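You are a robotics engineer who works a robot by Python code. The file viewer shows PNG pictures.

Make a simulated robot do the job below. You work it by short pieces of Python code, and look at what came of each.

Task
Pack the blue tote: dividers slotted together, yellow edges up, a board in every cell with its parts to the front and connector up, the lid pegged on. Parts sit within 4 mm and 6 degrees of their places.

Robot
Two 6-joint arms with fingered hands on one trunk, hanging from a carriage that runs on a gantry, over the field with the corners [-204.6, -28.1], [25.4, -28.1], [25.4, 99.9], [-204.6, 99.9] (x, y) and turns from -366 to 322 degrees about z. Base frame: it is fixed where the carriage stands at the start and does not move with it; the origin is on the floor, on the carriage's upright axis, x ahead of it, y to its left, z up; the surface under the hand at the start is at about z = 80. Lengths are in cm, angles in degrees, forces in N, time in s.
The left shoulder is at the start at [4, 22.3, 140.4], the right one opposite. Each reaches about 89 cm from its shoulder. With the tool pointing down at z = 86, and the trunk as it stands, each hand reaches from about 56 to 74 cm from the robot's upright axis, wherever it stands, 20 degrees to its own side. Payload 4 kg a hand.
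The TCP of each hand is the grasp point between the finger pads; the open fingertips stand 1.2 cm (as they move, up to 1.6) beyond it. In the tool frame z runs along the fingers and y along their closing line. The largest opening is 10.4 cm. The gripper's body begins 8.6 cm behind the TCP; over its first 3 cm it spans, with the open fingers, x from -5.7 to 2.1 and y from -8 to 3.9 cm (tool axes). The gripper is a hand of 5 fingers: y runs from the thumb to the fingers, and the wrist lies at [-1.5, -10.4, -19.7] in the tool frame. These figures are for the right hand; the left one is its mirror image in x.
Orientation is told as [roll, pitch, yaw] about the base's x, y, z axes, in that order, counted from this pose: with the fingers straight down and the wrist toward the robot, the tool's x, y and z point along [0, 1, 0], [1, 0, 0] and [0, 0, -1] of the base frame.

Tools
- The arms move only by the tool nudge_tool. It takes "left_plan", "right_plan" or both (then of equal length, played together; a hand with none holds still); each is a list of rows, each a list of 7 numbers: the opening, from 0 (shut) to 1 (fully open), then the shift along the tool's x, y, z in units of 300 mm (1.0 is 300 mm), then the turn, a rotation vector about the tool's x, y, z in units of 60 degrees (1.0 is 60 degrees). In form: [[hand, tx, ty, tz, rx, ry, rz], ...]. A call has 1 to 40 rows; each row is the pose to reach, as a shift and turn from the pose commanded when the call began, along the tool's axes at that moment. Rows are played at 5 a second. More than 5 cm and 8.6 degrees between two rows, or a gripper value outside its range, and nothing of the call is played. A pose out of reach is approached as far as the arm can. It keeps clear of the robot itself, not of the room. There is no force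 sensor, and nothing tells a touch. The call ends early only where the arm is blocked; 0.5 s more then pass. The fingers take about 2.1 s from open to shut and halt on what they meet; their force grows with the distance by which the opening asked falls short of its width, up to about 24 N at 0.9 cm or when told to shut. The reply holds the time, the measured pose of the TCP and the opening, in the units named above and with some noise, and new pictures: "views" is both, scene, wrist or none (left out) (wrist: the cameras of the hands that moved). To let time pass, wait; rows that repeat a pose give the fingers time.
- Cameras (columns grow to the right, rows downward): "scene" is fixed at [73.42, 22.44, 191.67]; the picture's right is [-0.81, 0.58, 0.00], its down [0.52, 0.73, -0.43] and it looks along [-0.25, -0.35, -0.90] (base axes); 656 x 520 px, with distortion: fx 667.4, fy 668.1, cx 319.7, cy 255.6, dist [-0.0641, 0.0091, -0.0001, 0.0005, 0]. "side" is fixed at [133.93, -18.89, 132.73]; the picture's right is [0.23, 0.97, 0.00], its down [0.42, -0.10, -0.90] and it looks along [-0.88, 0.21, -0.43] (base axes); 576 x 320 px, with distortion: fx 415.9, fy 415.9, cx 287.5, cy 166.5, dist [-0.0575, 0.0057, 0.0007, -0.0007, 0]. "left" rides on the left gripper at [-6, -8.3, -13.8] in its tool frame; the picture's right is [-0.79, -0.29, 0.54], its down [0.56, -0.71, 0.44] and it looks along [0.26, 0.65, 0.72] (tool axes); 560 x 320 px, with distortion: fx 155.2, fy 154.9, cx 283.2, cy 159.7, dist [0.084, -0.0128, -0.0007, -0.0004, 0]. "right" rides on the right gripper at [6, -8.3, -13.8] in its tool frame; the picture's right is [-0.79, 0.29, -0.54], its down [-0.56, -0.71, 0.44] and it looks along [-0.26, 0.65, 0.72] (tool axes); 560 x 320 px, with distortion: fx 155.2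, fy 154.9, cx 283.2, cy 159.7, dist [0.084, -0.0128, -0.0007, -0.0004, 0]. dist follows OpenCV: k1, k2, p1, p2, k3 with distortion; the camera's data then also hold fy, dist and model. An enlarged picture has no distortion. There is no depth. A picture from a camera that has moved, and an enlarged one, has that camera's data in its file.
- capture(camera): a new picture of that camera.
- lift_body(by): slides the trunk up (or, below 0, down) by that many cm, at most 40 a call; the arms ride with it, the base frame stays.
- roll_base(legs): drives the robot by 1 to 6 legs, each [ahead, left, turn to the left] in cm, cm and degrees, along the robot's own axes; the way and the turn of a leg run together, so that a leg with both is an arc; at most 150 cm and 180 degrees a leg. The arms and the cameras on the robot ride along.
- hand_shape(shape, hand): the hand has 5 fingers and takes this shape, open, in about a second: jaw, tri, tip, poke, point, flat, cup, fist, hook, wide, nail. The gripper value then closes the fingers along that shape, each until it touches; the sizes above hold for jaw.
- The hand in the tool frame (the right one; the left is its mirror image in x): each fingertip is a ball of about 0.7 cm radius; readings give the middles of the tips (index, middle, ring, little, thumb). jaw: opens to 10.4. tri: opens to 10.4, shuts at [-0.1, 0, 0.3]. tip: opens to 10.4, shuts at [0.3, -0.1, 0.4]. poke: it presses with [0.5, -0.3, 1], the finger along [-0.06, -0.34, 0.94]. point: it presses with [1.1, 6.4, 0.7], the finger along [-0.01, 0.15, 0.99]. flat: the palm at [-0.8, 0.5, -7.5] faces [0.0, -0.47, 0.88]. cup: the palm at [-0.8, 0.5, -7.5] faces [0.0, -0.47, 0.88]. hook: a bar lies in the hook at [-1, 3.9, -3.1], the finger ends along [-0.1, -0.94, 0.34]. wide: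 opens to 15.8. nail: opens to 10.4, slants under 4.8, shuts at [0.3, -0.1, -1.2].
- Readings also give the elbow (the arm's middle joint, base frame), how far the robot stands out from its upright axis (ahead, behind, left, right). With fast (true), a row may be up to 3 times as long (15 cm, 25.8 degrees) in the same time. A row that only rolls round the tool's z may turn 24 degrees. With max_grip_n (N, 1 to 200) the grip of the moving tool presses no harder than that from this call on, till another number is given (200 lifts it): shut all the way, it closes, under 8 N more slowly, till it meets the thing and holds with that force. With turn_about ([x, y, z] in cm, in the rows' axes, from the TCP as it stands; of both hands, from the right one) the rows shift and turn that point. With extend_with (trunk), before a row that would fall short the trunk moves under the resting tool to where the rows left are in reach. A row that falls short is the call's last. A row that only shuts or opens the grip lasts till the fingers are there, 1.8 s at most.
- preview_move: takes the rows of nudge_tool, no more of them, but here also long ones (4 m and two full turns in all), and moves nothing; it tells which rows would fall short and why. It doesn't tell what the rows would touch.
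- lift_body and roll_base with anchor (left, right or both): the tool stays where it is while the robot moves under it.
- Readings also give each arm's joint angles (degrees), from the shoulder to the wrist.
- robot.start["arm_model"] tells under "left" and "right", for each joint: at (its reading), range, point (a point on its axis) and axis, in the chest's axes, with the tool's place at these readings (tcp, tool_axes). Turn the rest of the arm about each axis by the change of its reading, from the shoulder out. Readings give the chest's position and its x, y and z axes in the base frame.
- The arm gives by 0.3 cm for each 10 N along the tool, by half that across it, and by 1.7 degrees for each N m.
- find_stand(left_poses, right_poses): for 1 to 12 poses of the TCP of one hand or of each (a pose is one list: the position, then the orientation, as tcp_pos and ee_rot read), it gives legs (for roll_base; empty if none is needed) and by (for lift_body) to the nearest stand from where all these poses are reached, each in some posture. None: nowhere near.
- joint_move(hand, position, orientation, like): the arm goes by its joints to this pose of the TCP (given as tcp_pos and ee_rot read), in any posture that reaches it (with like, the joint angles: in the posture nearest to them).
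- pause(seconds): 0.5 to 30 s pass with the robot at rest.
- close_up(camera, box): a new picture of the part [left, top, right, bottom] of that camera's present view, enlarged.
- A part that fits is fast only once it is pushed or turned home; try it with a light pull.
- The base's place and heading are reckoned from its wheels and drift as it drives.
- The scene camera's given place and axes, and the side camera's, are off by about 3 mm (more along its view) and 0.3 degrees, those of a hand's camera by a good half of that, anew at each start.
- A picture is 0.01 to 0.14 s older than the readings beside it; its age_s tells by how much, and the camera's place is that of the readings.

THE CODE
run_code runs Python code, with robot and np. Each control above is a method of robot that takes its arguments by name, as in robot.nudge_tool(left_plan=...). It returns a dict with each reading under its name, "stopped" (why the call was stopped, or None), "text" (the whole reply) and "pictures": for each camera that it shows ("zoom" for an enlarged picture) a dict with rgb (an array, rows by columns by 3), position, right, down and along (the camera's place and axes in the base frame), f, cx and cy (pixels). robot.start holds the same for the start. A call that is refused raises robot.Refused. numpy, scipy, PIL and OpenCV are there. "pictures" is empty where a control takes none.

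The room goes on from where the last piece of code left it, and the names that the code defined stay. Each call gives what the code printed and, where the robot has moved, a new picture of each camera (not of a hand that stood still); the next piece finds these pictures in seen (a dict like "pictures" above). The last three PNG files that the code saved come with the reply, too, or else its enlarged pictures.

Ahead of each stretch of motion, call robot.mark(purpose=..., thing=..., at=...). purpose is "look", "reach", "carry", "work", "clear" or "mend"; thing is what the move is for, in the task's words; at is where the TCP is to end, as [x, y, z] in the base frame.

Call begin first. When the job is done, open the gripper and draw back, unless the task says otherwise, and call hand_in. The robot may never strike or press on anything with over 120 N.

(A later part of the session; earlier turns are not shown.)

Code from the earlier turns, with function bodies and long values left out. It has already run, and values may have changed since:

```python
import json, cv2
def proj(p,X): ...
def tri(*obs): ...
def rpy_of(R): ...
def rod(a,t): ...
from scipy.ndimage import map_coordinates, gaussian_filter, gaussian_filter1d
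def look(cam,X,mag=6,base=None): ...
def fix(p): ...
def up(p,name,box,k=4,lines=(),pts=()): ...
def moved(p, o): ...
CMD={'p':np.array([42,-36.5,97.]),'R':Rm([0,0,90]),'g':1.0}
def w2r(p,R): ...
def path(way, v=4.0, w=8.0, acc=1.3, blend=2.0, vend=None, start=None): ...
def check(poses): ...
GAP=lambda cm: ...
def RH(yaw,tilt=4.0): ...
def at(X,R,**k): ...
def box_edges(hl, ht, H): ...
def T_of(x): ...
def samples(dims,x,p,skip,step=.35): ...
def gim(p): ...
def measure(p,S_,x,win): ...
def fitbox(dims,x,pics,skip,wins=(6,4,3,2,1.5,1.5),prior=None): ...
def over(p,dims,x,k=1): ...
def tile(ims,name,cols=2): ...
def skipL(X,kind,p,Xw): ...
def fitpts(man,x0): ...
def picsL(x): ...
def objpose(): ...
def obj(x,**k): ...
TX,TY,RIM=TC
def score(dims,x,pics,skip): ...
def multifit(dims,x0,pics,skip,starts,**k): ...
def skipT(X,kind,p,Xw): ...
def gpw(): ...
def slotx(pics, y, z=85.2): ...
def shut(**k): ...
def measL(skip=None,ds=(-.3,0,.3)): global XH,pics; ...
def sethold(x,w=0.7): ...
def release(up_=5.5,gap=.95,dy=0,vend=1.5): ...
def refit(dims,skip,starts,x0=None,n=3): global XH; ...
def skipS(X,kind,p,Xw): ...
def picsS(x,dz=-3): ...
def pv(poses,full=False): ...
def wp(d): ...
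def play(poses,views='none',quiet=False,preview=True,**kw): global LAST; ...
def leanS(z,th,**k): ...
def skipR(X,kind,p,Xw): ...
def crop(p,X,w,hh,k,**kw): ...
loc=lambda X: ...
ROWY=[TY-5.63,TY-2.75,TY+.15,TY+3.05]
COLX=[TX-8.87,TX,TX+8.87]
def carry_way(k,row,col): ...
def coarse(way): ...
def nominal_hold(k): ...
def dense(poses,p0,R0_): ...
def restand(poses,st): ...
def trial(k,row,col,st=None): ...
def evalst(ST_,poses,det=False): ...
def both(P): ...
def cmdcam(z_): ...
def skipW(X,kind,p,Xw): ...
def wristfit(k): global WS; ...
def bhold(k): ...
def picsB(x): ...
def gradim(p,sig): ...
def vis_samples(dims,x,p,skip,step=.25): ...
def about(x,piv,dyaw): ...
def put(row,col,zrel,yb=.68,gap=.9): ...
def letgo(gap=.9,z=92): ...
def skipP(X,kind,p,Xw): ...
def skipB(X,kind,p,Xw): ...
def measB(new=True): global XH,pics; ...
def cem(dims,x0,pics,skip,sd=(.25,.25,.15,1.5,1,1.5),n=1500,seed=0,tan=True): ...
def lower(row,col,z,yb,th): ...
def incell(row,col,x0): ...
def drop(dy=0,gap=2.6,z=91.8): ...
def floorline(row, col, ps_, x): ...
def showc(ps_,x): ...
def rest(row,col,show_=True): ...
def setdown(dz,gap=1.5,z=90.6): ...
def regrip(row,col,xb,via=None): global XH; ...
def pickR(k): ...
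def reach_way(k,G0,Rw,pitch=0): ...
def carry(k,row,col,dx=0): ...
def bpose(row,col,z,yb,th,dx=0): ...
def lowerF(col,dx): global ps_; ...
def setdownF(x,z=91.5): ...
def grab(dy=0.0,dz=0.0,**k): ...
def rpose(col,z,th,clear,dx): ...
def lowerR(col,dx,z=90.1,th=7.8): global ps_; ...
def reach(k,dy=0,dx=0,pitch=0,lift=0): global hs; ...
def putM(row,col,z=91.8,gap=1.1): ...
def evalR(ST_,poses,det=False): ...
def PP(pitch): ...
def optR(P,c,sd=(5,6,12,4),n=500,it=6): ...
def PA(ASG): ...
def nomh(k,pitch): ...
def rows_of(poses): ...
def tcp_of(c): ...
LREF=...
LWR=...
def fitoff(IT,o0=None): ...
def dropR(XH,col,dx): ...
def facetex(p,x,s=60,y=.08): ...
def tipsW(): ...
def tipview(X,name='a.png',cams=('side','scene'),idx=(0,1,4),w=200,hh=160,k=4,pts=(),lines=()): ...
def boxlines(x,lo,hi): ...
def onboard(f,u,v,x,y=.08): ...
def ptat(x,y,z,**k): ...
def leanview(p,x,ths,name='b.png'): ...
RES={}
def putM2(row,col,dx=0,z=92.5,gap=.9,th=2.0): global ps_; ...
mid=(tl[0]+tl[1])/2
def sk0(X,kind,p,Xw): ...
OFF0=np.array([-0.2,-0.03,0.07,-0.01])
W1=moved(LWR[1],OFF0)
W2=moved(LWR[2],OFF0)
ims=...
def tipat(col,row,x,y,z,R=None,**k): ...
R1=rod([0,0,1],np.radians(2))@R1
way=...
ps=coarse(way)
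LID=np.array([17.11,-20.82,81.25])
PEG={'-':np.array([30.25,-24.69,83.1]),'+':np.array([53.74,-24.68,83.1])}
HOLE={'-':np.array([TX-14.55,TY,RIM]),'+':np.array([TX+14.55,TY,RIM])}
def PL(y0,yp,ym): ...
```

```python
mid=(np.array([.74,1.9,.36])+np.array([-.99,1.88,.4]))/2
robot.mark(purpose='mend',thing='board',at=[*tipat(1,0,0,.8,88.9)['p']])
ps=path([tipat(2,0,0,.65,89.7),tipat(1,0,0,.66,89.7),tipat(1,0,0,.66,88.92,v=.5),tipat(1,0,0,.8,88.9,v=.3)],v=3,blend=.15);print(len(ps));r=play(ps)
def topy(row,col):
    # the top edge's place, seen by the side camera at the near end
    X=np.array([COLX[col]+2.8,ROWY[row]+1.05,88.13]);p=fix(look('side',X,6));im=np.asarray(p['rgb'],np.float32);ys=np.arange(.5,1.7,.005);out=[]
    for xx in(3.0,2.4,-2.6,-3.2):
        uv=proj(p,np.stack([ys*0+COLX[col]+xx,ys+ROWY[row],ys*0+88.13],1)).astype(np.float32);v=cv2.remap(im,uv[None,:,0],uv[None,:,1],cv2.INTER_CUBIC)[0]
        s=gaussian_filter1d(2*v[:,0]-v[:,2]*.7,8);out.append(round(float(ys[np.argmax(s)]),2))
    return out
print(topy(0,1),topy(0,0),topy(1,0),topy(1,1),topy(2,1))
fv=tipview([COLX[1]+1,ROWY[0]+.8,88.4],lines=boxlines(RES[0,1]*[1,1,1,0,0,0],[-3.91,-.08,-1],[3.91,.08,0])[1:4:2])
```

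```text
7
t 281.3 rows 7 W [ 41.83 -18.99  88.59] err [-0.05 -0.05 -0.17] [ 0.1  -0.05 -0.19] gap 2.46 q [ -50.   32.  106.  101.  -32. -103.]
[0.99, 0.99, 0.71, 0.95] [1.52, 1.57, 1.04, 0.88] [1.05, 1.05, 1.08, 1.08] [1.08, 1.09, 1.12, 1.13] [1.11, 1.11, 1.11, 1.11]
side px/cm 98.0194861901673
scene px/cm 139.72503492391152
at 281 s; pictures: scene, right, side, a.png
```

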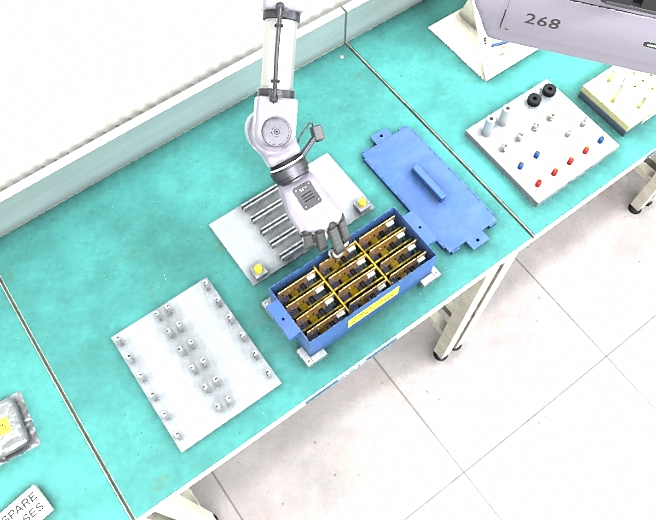

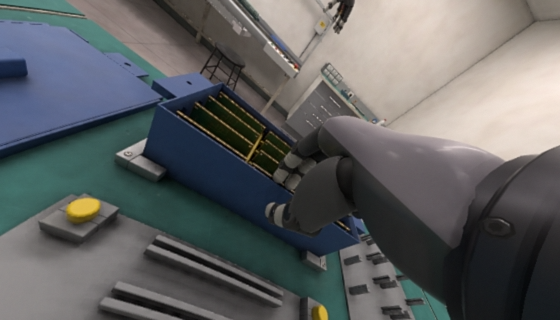

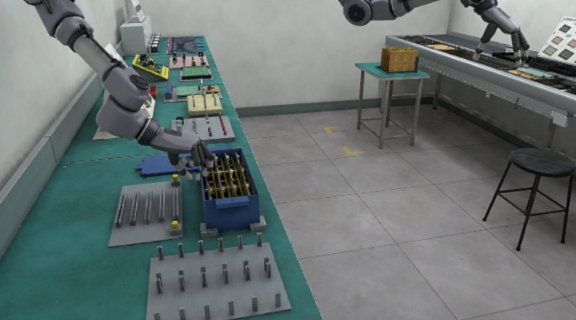

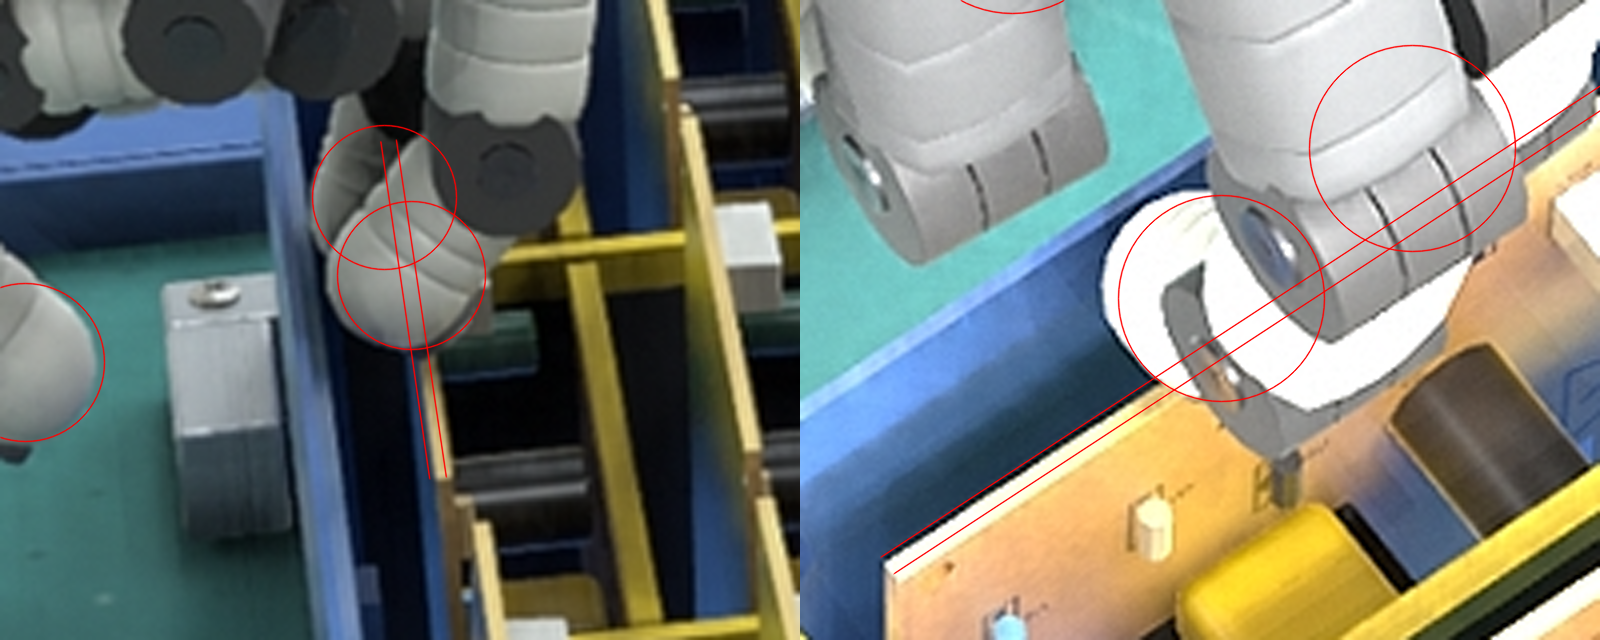

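```python
r=play(coarse([tipat(1,0,0,.94,88.89)])[:1] and [(*w2r(d['p'],d['R']),CMD['g']) for d in [tipat(1,0,0,.94,88.89)]])
print(topy(0,1))
fv=tipview([COLX[1]+1,ROWY[0]+.8,88.4],lines=boxlines(RES[0,1]*[1,1,1,0,0,0],[-3.91,-.08,-1],[3.91,.08,0])[1:4:2])
```

```text
t 282.0 rows 1 W [ 41.95 -19.    88.7 ] err [ 0.07 -0.2  -0.05] [ 0.1   0.04 -0.16] gap 2.52 q [ -50.   32.  106.  100.  -32. -102.]
[0.99, 1.0, 0.83, 1.09]
side px/cm 98.0194861901673
scene px/cm 139.72503492391152
at 282 s; pictures: scene, side, a.png
```

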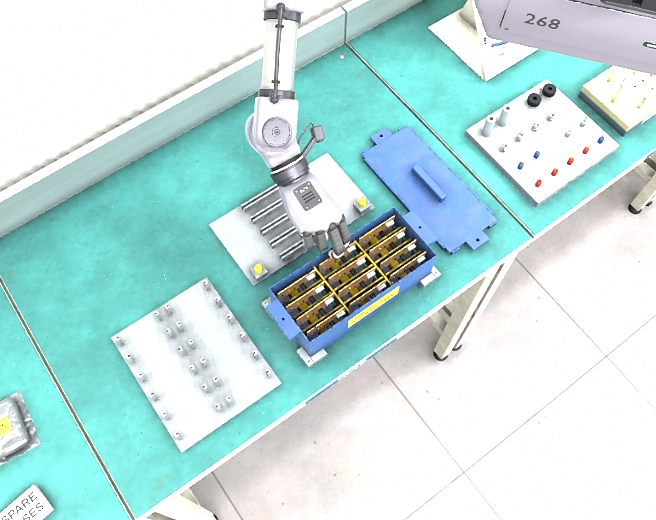

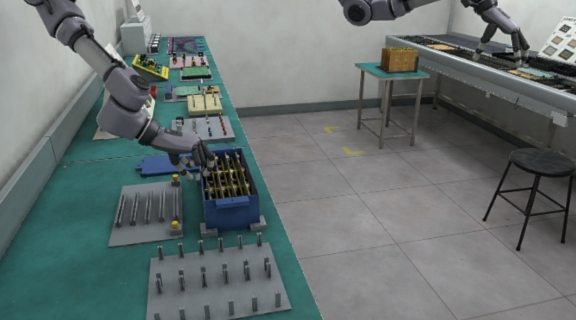

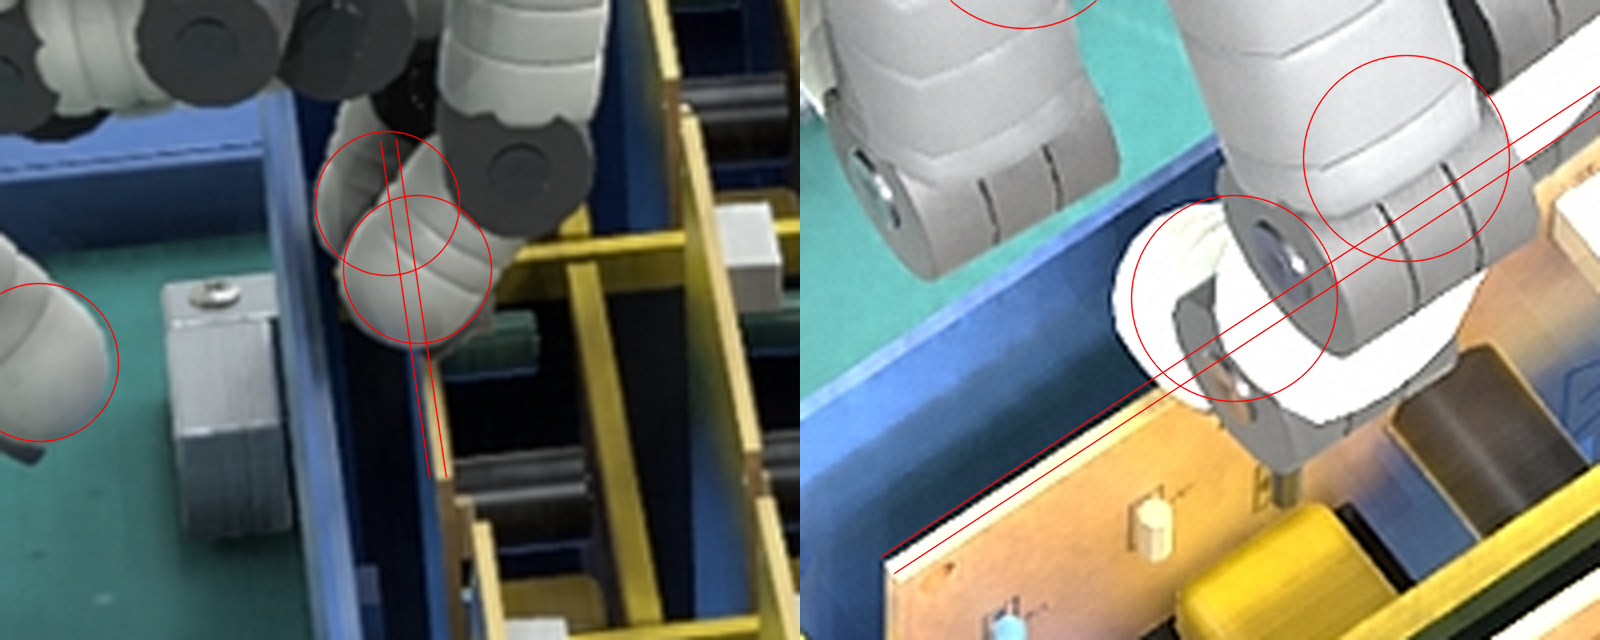

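```python
def rowsW(ds): return [(*w2r(d['p'],d['R']),d.get('g',CMD['g'])) for d in ds]
r=play(rowsW([tipat(1,0,0,.78,89.05),tipat(1,0,0,.62,88.95),tipat(1,0,0,.62,88.76),tipat(1,0,0,.77,88.74)]))
print(topy(0,1))
fv=tipview([COLX[1]+1,ROWY[0]+.8,88.4],lines=boxlines(RES[0,1]*[1,1,1,0,0,0],[-3.91,-.08,-1],[3.91,.08,0])[1:4:2])
```

```text
t 283.2 rows 4 W [ 41.99 -19.13  88.63] err [ 0.11 -0.16  0.03] [ 0.11 -0.24 -0.14] gap 2.36 q [ -50.   32.  105.  101.  -32. -104.]
[0.55, 0.57, 0.5, 0.79]
side px/cm 98.0194861901673
scene px/cm 139.72503492391152
at 283 s; pictures: scene, side, a.png
```

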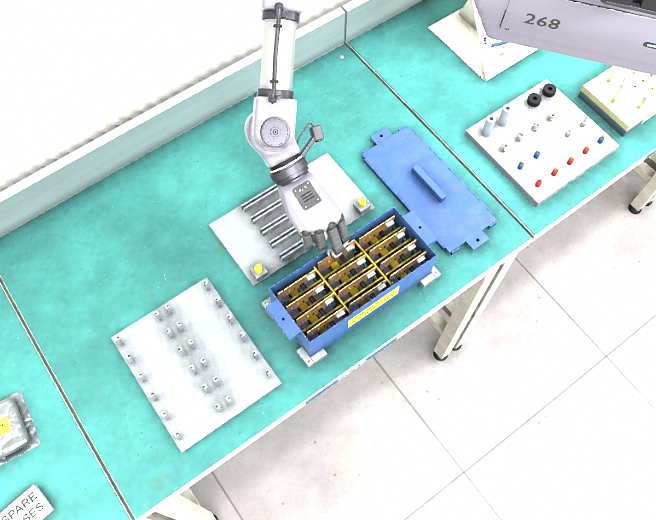

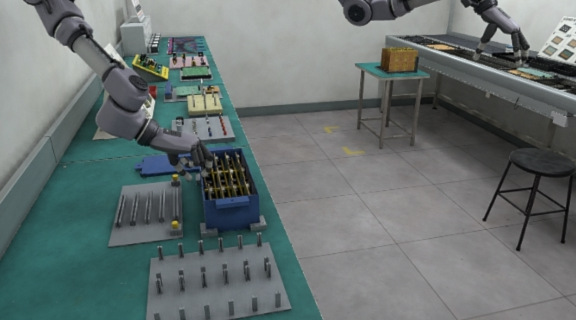

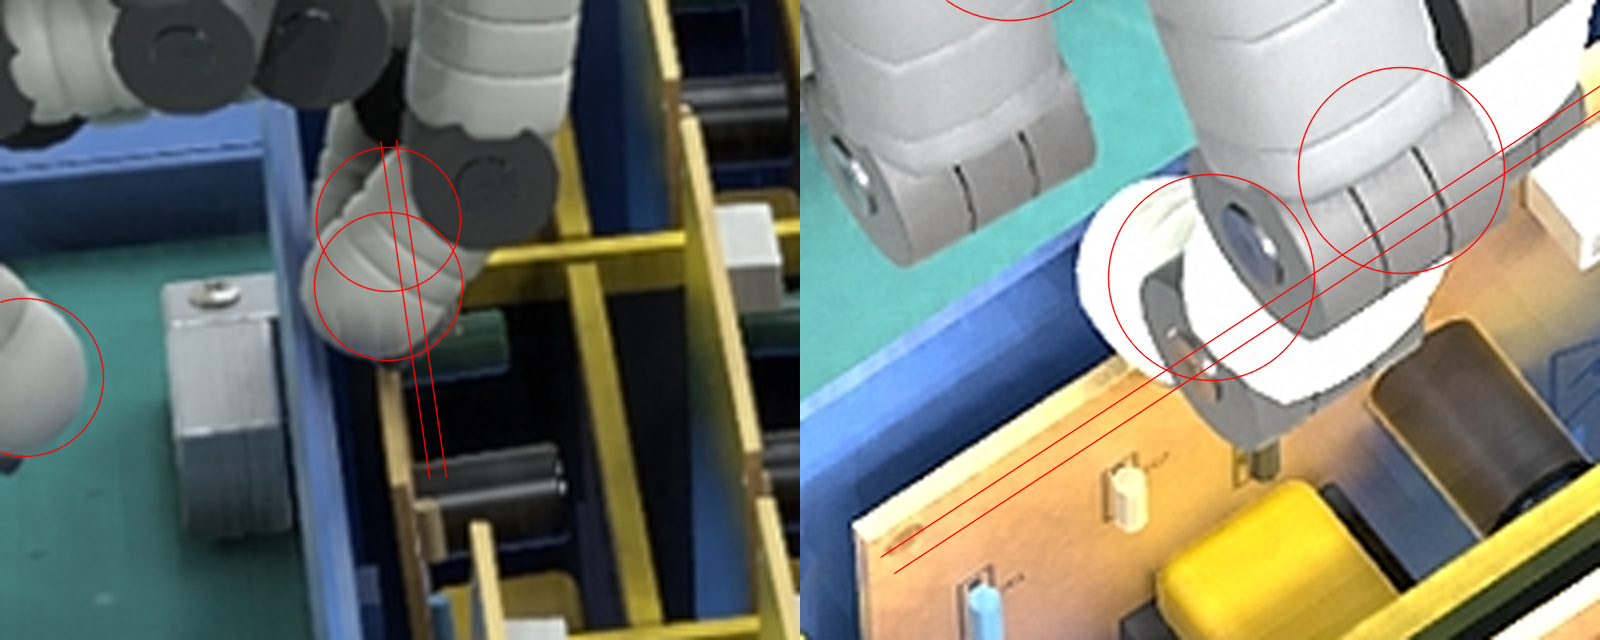

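```python
r=play(rowsW([tipat(1,0,0,.95,88.73),tipat(1,0,0,1.15,88.73),tipat(1,0,0,1.34,88.72)]))
print(topy(0,1))
fv=tipview([COLX[1]+1,ROWY[0]+.8,88.4],lines=boxlines(RES[0,1]*[1,1,1,0,0,0],[-3.91,-.08,-1],[3.91,.08,0])[1:4:2])
```

```text
t 284.3 rows 3 W [ 42.01 -18.55  88.75] err [ 0.13 -0.15  0.17] [ 0.21 -0.24 -0.14] gap 2.3 q [ -50.   31.  106.   99.  -32. -102.]
[1.01, 1.01, 0.98, 1.26]
side px/cm 98.0194861901673
scene px/cm 139.72503492391152
at 284 s; pictures: scene, right, side, a.png
```

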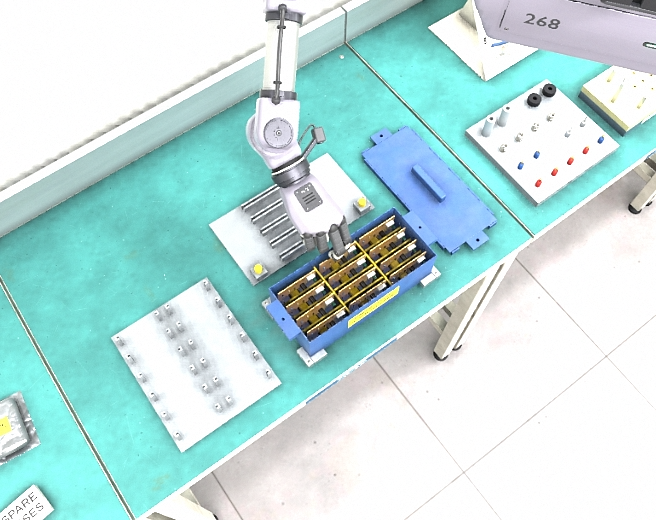

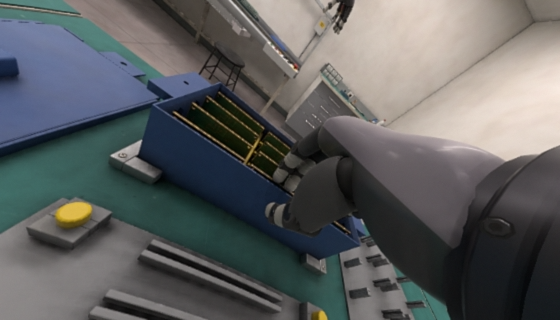

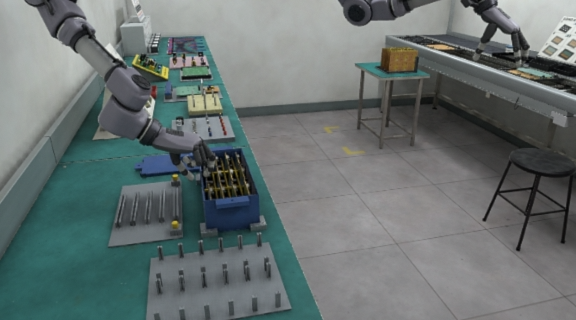

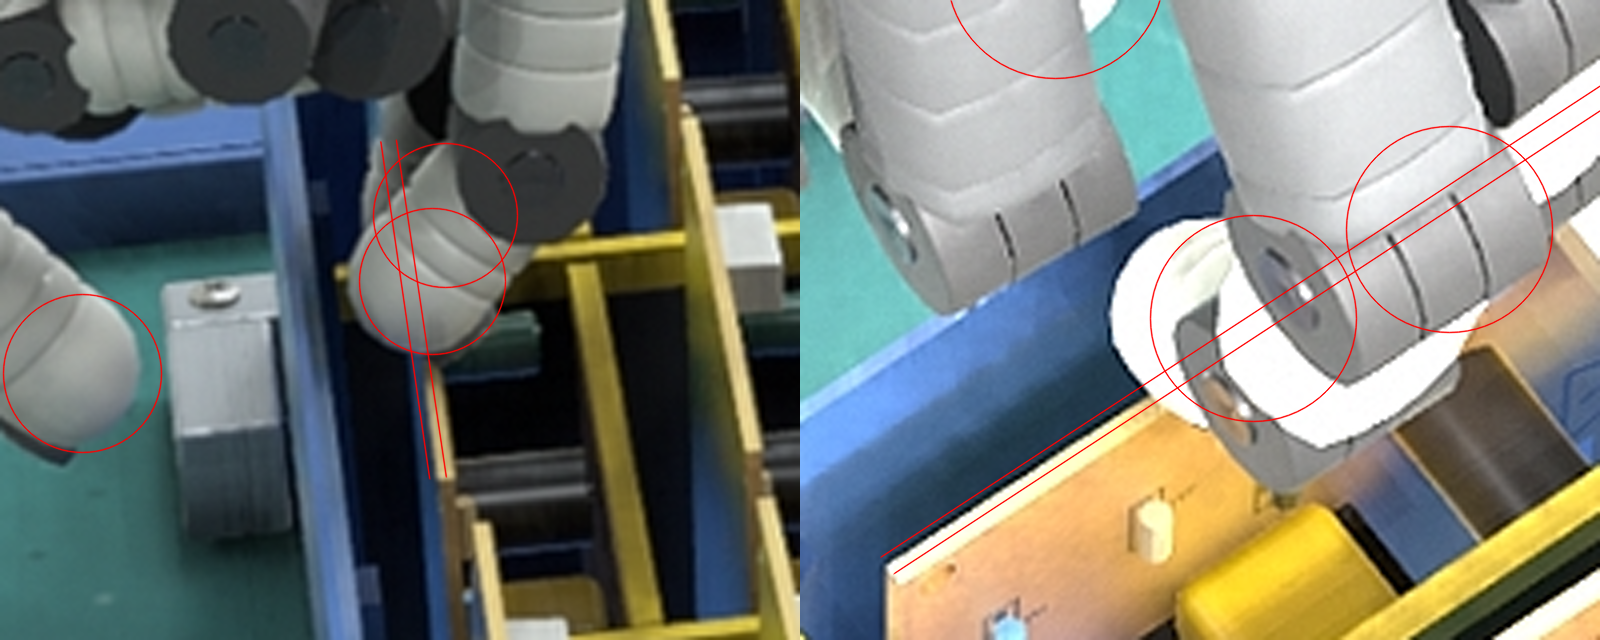

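```python
r=play(rowsW([tipat(1,0,0,1.34,88.85),tipat(1,0,0,1.34,88.97),tipat(1,0,0,1.34,89.2),tipat(1,0,0,1.3,89.7)]))
print(topy(0,1))
fv=tipview([COLX[1]+1,ROWY[0]+.8,88.4],lines=boxlines(RES[0,1]*[1,1,1,0,0,0],[-3.91,-.08,-1],[3.91,.08,0])[1:4:2])
```

```text
t 285.6 rows 4 W [ 41.98 -18.45  89.49] err [ 0.1  -0.01 -0.07] [-0.1  -0.05 -0.19] gap 2.39 q [-51.  32. 108.  97. -31. -99.]
[1.0, 1.01, 1.7, 1.55]
side px/cm 98.0194861901673
scene px/cm 139.72503492391152
at 286 s; pictures: scene, right, side, a.png
```

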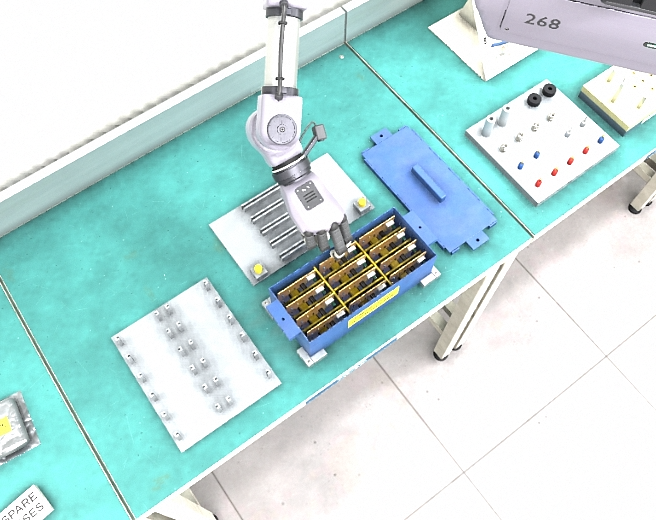

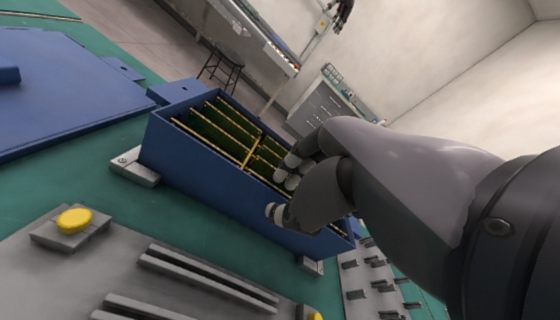

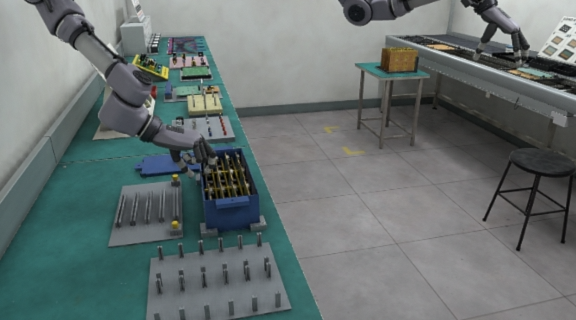

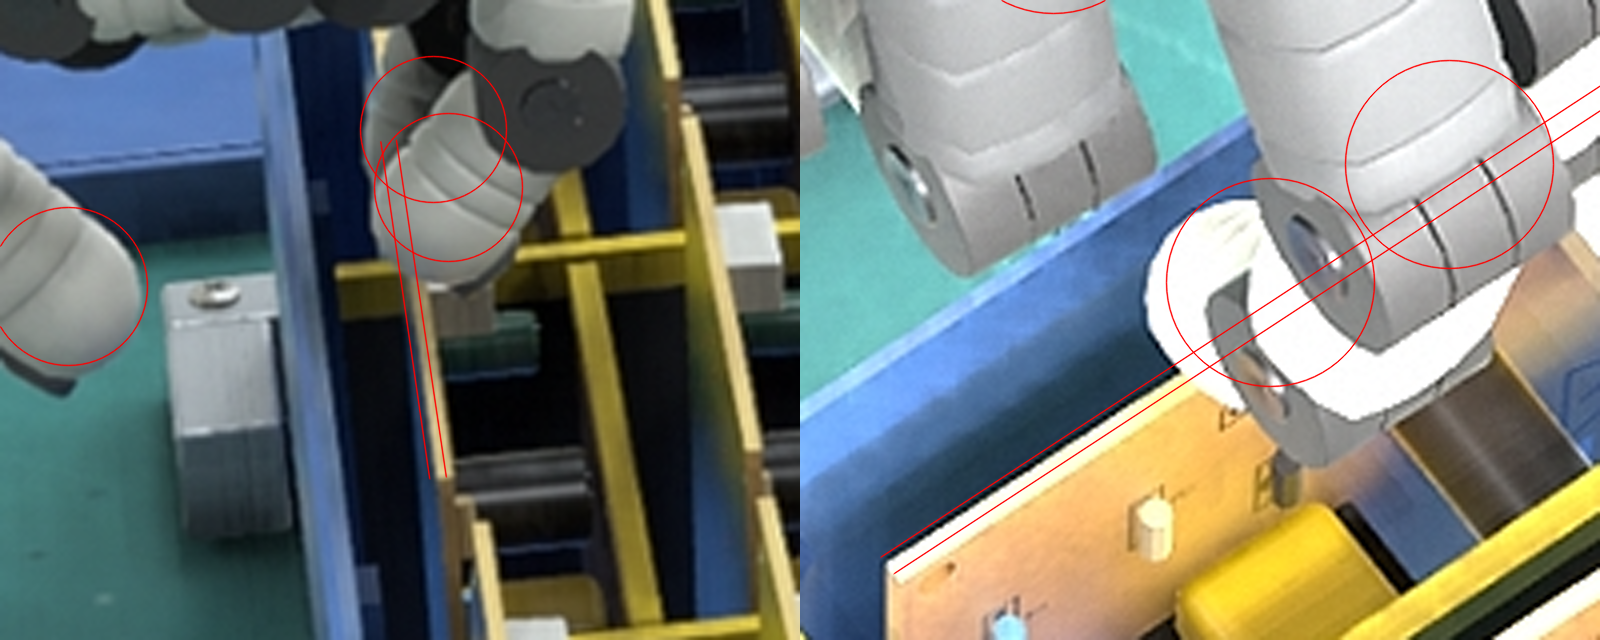

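```python
r=play(rowsW([tipat(1,0,0,.85,89.65),tipat(1,0,0,.56,89.45),tipat(1,0,0,.54,89.1),tipat(1,0,0,.55,88.95),tipat(1,0,0,.72,88.95)]))
print(topy(0,1))
fv=tipview([COLX[1]+1,ROWY[0]+.8,88.4],lines=boxlines(RES[0,1]*[1,1,1,0,0,0],[-3.91,-.08,-1],[3.91,.08,0])[1:4:2])
```

```text
t 286.9 rows 5 W [ 41.85 -19.09  88.69] err [-0.03 -0.07 -0.12] [-0.1   0.04 -0.26] gap 2.39 q [ -50.   32.  106.  100.  -32. -102.]
[1.01, 1.02, 0.64, 0.89]
side px/cm 98.0194861901673
scene px/cm 139.72503492391152
at 287 s; pictures: scene, right, side, a.png
```

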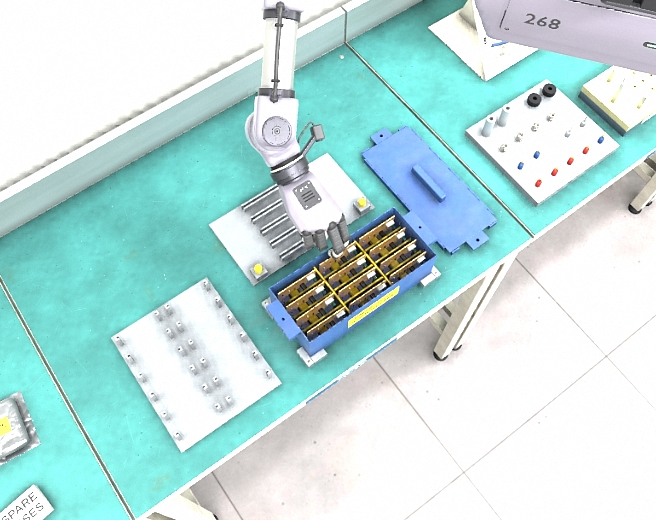

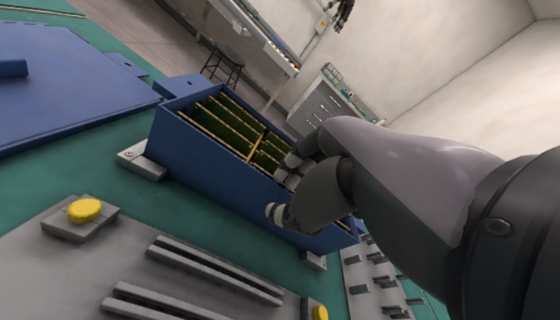

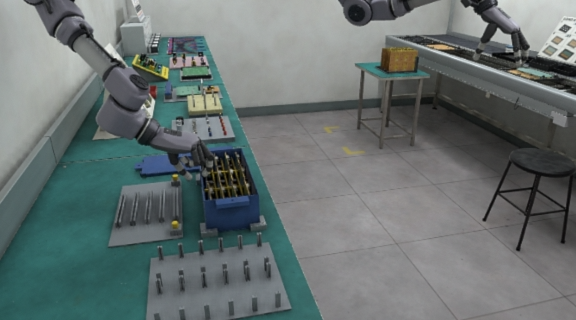

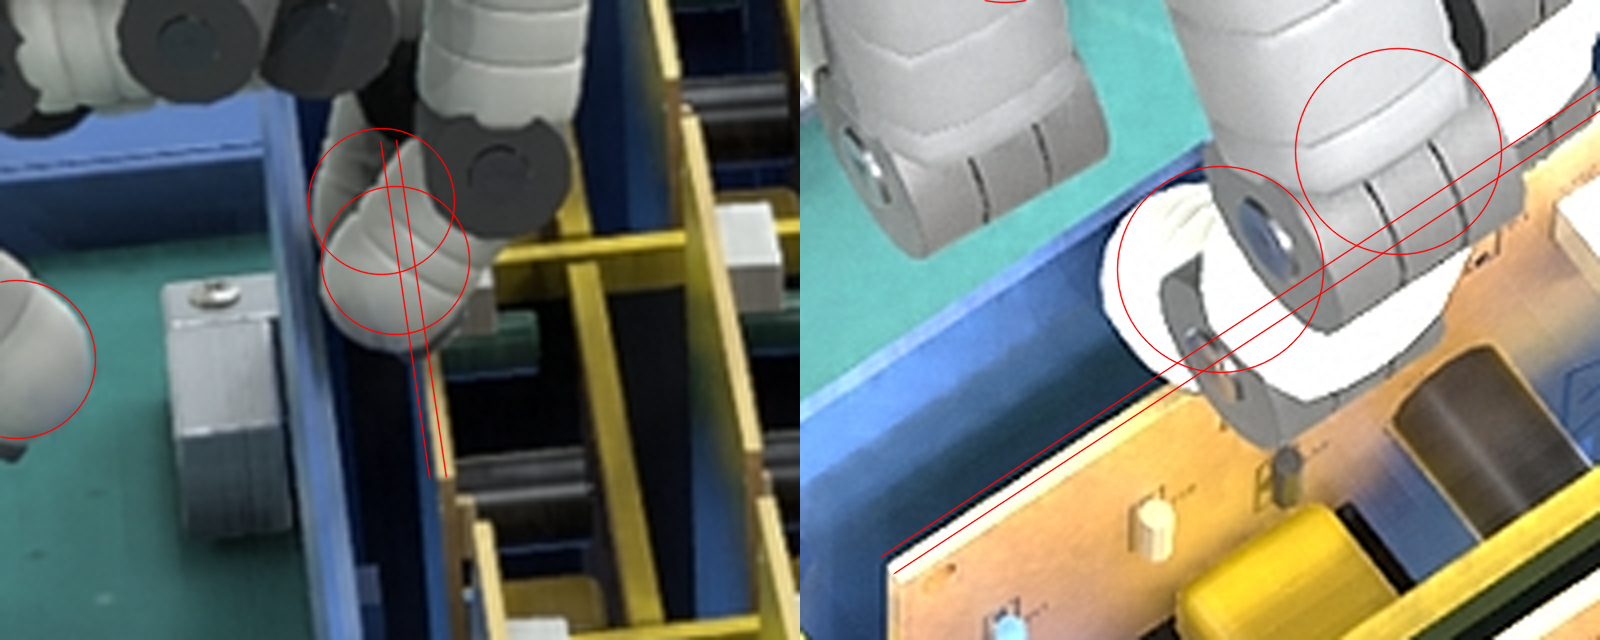

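```python
r=play(rowsW([tipat(1,0,0,.72,89.2),tipat(1,0,0,.53,89.15),tipat(1,0,0,.53,88.92),tipat(1,0,0,.55,88.77),tipat(1,0,0,.72,88.77)]))
print(topy(0,1))
fv=tipview([COLX[1]+1,ROWY[0]+.8,88.4],lines=boxlines(RES[0,1]*[1,1,1,0,0,0],[-3.91,-.08,-1],[3.91,.08,0])[1:4:2])
```

```text
t 288.2 rows 5 W [ 41.76 -19.19  88.41] err [-0.12 -0.17 -0.22] [-0.1  -0.05 -0.29] gap 2.39 q [ -50.   32.  105.  101.  -32. -103.]
[1.22, 1.23, 0.81, 1.06]
side px/cm 98.0194861901673
scene px/cm 139.72503492391152
at 288 s; pictures: scene, right, side, a.png
```

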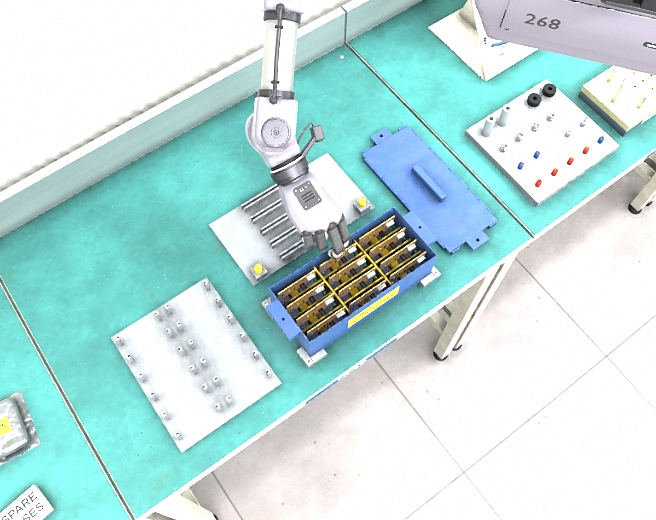

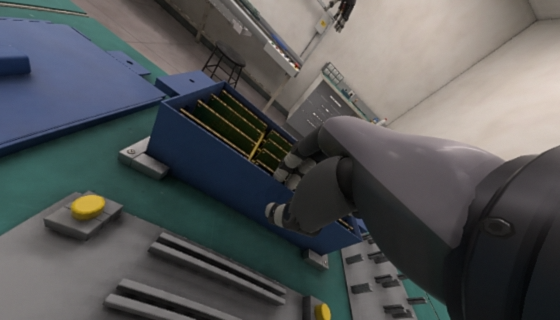

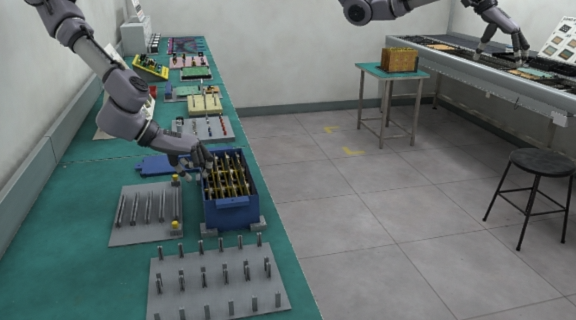

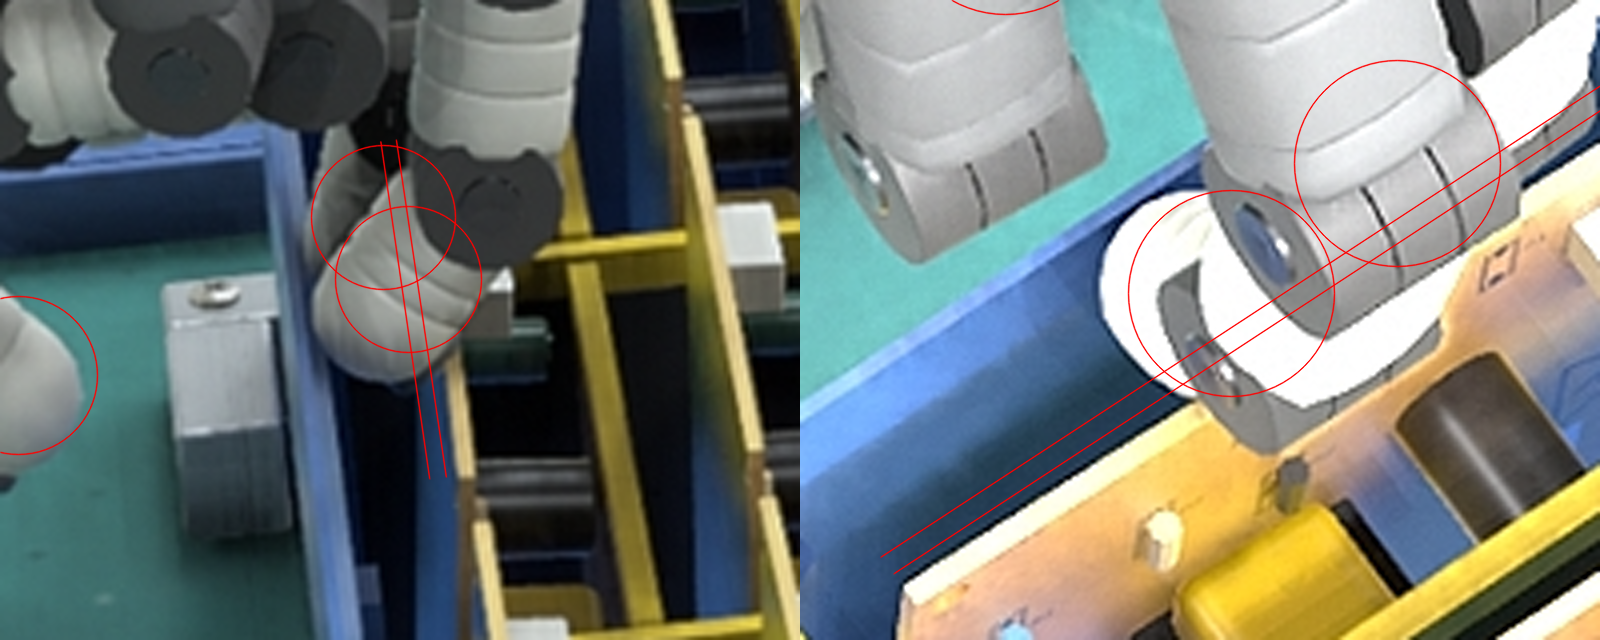

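```python
robot.mark(purpose='mend',thing='board',at=[*tipat(0,0,.2,.62,88.8)['p']])
ps=path([tipat(1,0,0,.66,89.7,v=.6),tipat(0,0,.1,.53,89.7),tipat(0,0,.1,.53,88.95,v=.5)],v=3,blend=.15)+rowsW([tipat(0,0,.1,.55,88.79),tipat(0,0,.1,.6,88.79)]);print(len(ps));r=play(ps)
print(topy(0,1),topy(0,0))
fv=tipview([COLX[0]+1,ROWY[0]+.8,88.4],lines=boxlines(RES[0,0]*[1,1,1,0,0,0],[-3.91,-.08,-1],[3.91,.08,0])[1:4:2])
```

```text
10
t 290.4 rows 10 W [ 33.13 -19.14  88.49] err [ 0.02  0.   -0.16] [-0.09 -0.15 -0.41] gap 2.39 q [ -58.   23.  108.   97.  -32. -111.]
[1.24, 1.26, 1.33, 1.34] [1.12, 1.13, 0.69, 0.87]
side px/cm 90.73401064078911
scene px/cm 135.88070403669172
at 290 s; pictures: scene, right, side, a.png
```

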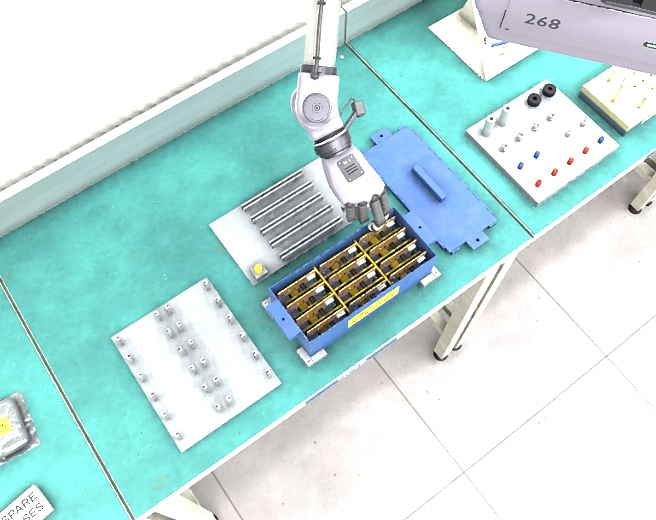

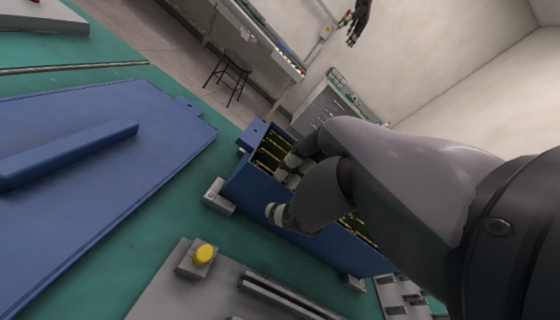

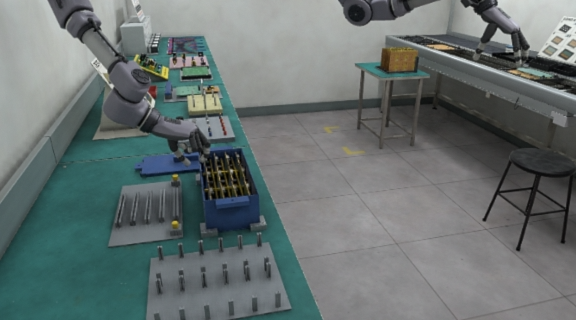

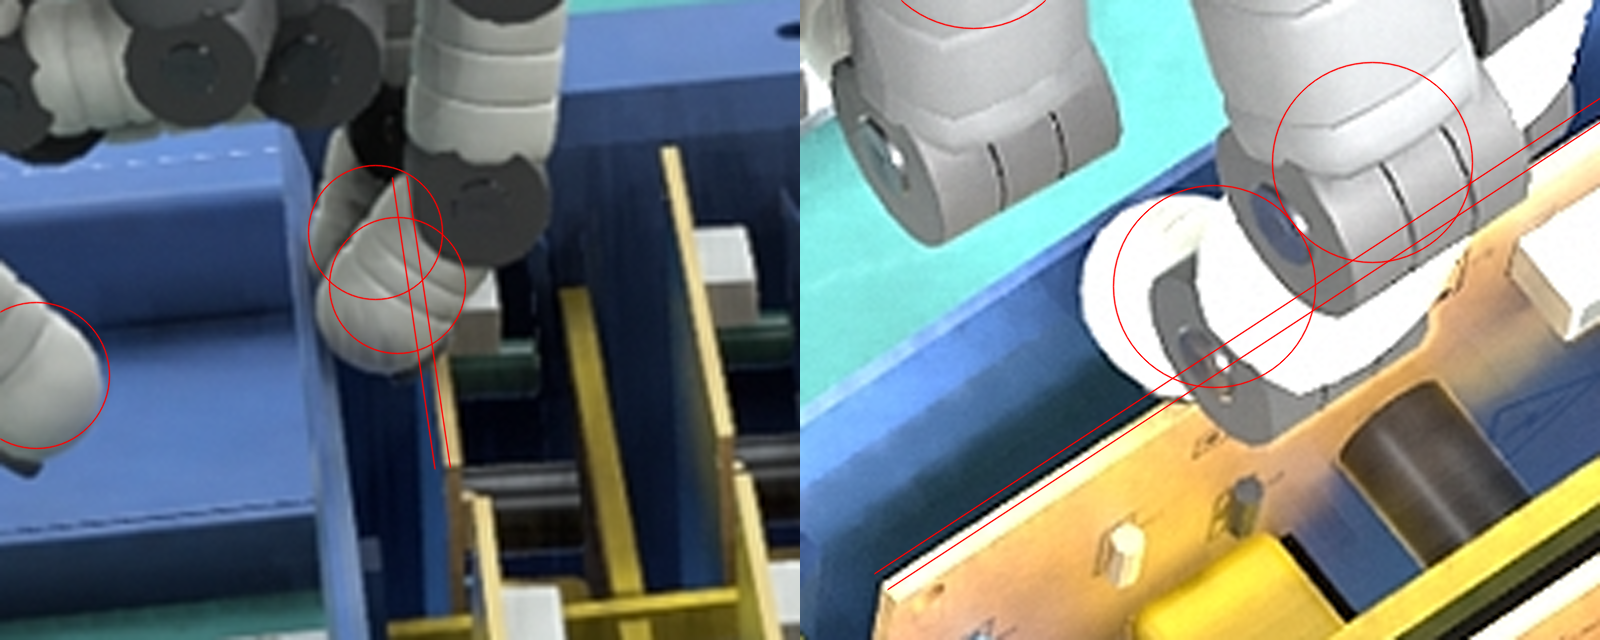

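```python
def corefit(row,col,x=None,ref=None):
    if x is None: x,ps0=rest(row,col,False)
    else: ps0=picsS(x,0)
    return x,ps0[0]
def leansheet(cells,name='b.png'):
    ims=[]
    for row,col in cells:
        x,p=corefit(row,col);RES[row,col]=x
        th=-(x[1]-ROWY[row]-(.98 if row<3 else .9))*17.5
        im=facetex(p,np.r_[x[:2],88.12,th,0,x[5]])[:330].copy()
        im[237,100:170]=(255,0,0);im[12,:40]=(255,0,0)
        cv2.putText(im,'%s%d %.1f'%('ABC'[col],row,th),(200,300),0,1,(255,0,0),2);ims.append(im)
    tile(ims,name,min(4,len(ims)))
leansheet([(0,1),(0,2),(1,0),(1,1)])
```

```text
rest (0, 1) 139 top rel [-0.02  1.28 -0.07] [-5.54  0.01 -0.83] lean from top 5.8
rest (0, 2) 114 top rel [-0.09  1.27 -0.03] [-3.63 -0.1  -0.17] lean from top 5.5
rest (1, 0) 144 top rel [ 0.14  1.09 -0.07] [-1.89 -0.07 -0.34] lean from top 2.4
rest (1, 1) 140 top rel [ 0.08  1.12 -0.04] [-2.14 -0.06 -0.47] lean from top 2.8
at 290 s; pictures: b.png
```

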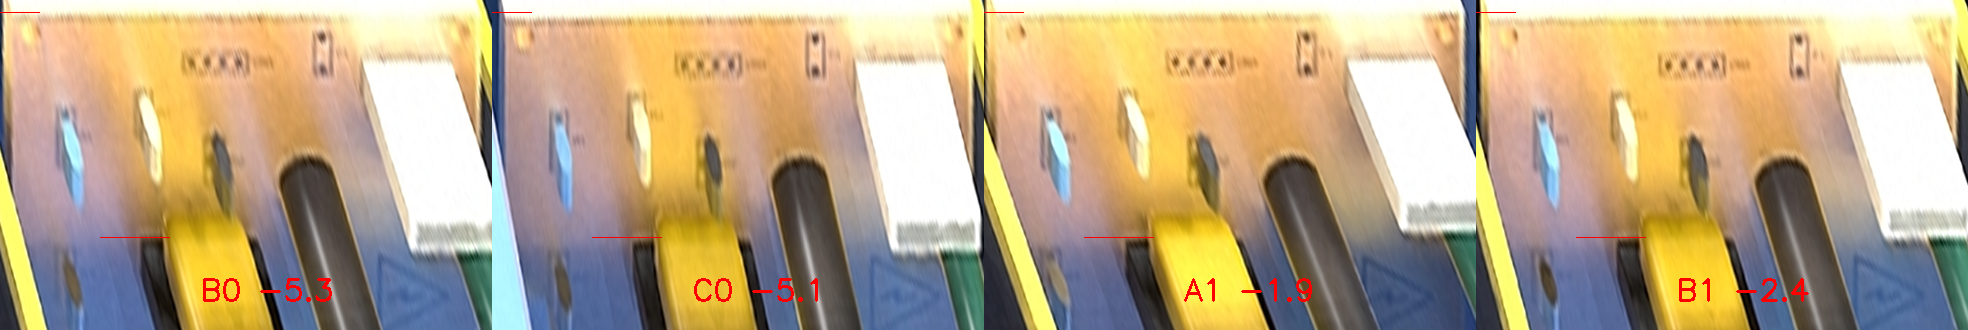

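```python
def foot(row,col):
    x,ps0=rest(row,col,False);p=ps0[0];th=-(x[1]-ROWY[row]-(.98 if row<3 else .9))*17.5
    for it in range(3):
        im=facetex(p,np.r_[x[:2],88.12,th,0,x[5]]).astype(float)
        b=gaussian_filter1d(im[:40,120:420,2].mean(1),1.5);t0=4+np.argmin(np.diff(b)[4:30])+.5
        c=gaussian_filter1d(im[:,146:157].sum(2).mean(1),1.5);t1=205+np.argmin(np.diff(c)[205:270])+.5
        e=np.degrees(np.arctan2(p['position'][1]-x[1],p['position'][2]-86));ratio=(t1-t0)/225.6
        th=np.degrees(np.arcsin(np.sin(np.radians(e+th))*ratio))-e
    yb=x[1]-ROWY[row]-.08+7.72*np.sin(np.radians(th));return x,th,yb,t0,t1
import io,contextlib
def survey(cells):
    for row,col in cells:
        with contextlib.redirect_stdout(io.StringIO()): x,th,yb,t0,t1=foot(row,col)
        RES[row,col]=x;dx=x[0]-COLX[col];print('ABC'[col],row,'dx %.2f top %.2f z %.2f lean %.1f yaw %.1f foot %.2f off %.2f'%(dx,x[1]-ROWY[row],x[2],th,x[5],yb,np.hypot(dx,yb-.45)),t0,t1)
survey([(r_,c_) for c_ in range(3) for r_ in range(4) if (r_,c_)!=(0,0)])
```

```text
A 1 dx 0.12 top 1.09 z 88.13 lean -1.9 yaw -0.3 foot 0.75 off 0.32 13.5 238.5
A 2 dx 0.05 top 1.16 z 88.11 lean -3.8 yaw 0.1 foot 0.57 off 0.13 20.5 246.5
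A 3 dx 0.21 top 1.03 z 88.14 lean -2.4 yaw 0.0 foot 0.63 off 0.27 17.5 243.5
B 0 dx -0.02 top 1.28 z 88.11 lean -5.5 yaw -0.8 foot 0.46 off 0.02 15.5 241.5
B 1 dx 0.09 top 1.12 z 88.14 lean -2.6 yaw -0.4 foot 0.69 off 0.25 15.5 241.5
B 2 dx 0.14 top 1.14 z 88.12 lean -3.1 yaw -0.2 foot 0.65 off 0.25 16.5 241.5
B 3 dx 0.09 top 1.15 z 88.11 lean -4.3 yaw -0.0 foot 0.49 off 0.10 15.5 240.5
C 0 dx -0.09 top 1.27 z 88.15 lean -5.2 yaw -0.3 foot 0.50 off 0.10 16.5 241.5
C 1 dx 0.04 top 1.15 z 88.15 lean -2.9 yaw 0.0 foot 0.68 off 0.23 15.5 241.5
C 2 dx 0.02 top 0.99 z 88.15 lean -1.2 yaw 1.8 foot 0.75 off 0.30 11.5 237.5
C 3 dx -0.17 top 0.99 z 88.16 lean -1.7 yaw 0.2 foot 0.69 off 0.29 14.5 240.5
at 290 s; pictures: 754_zoom.png, 755_zoom.png, 756_zoom.png
```

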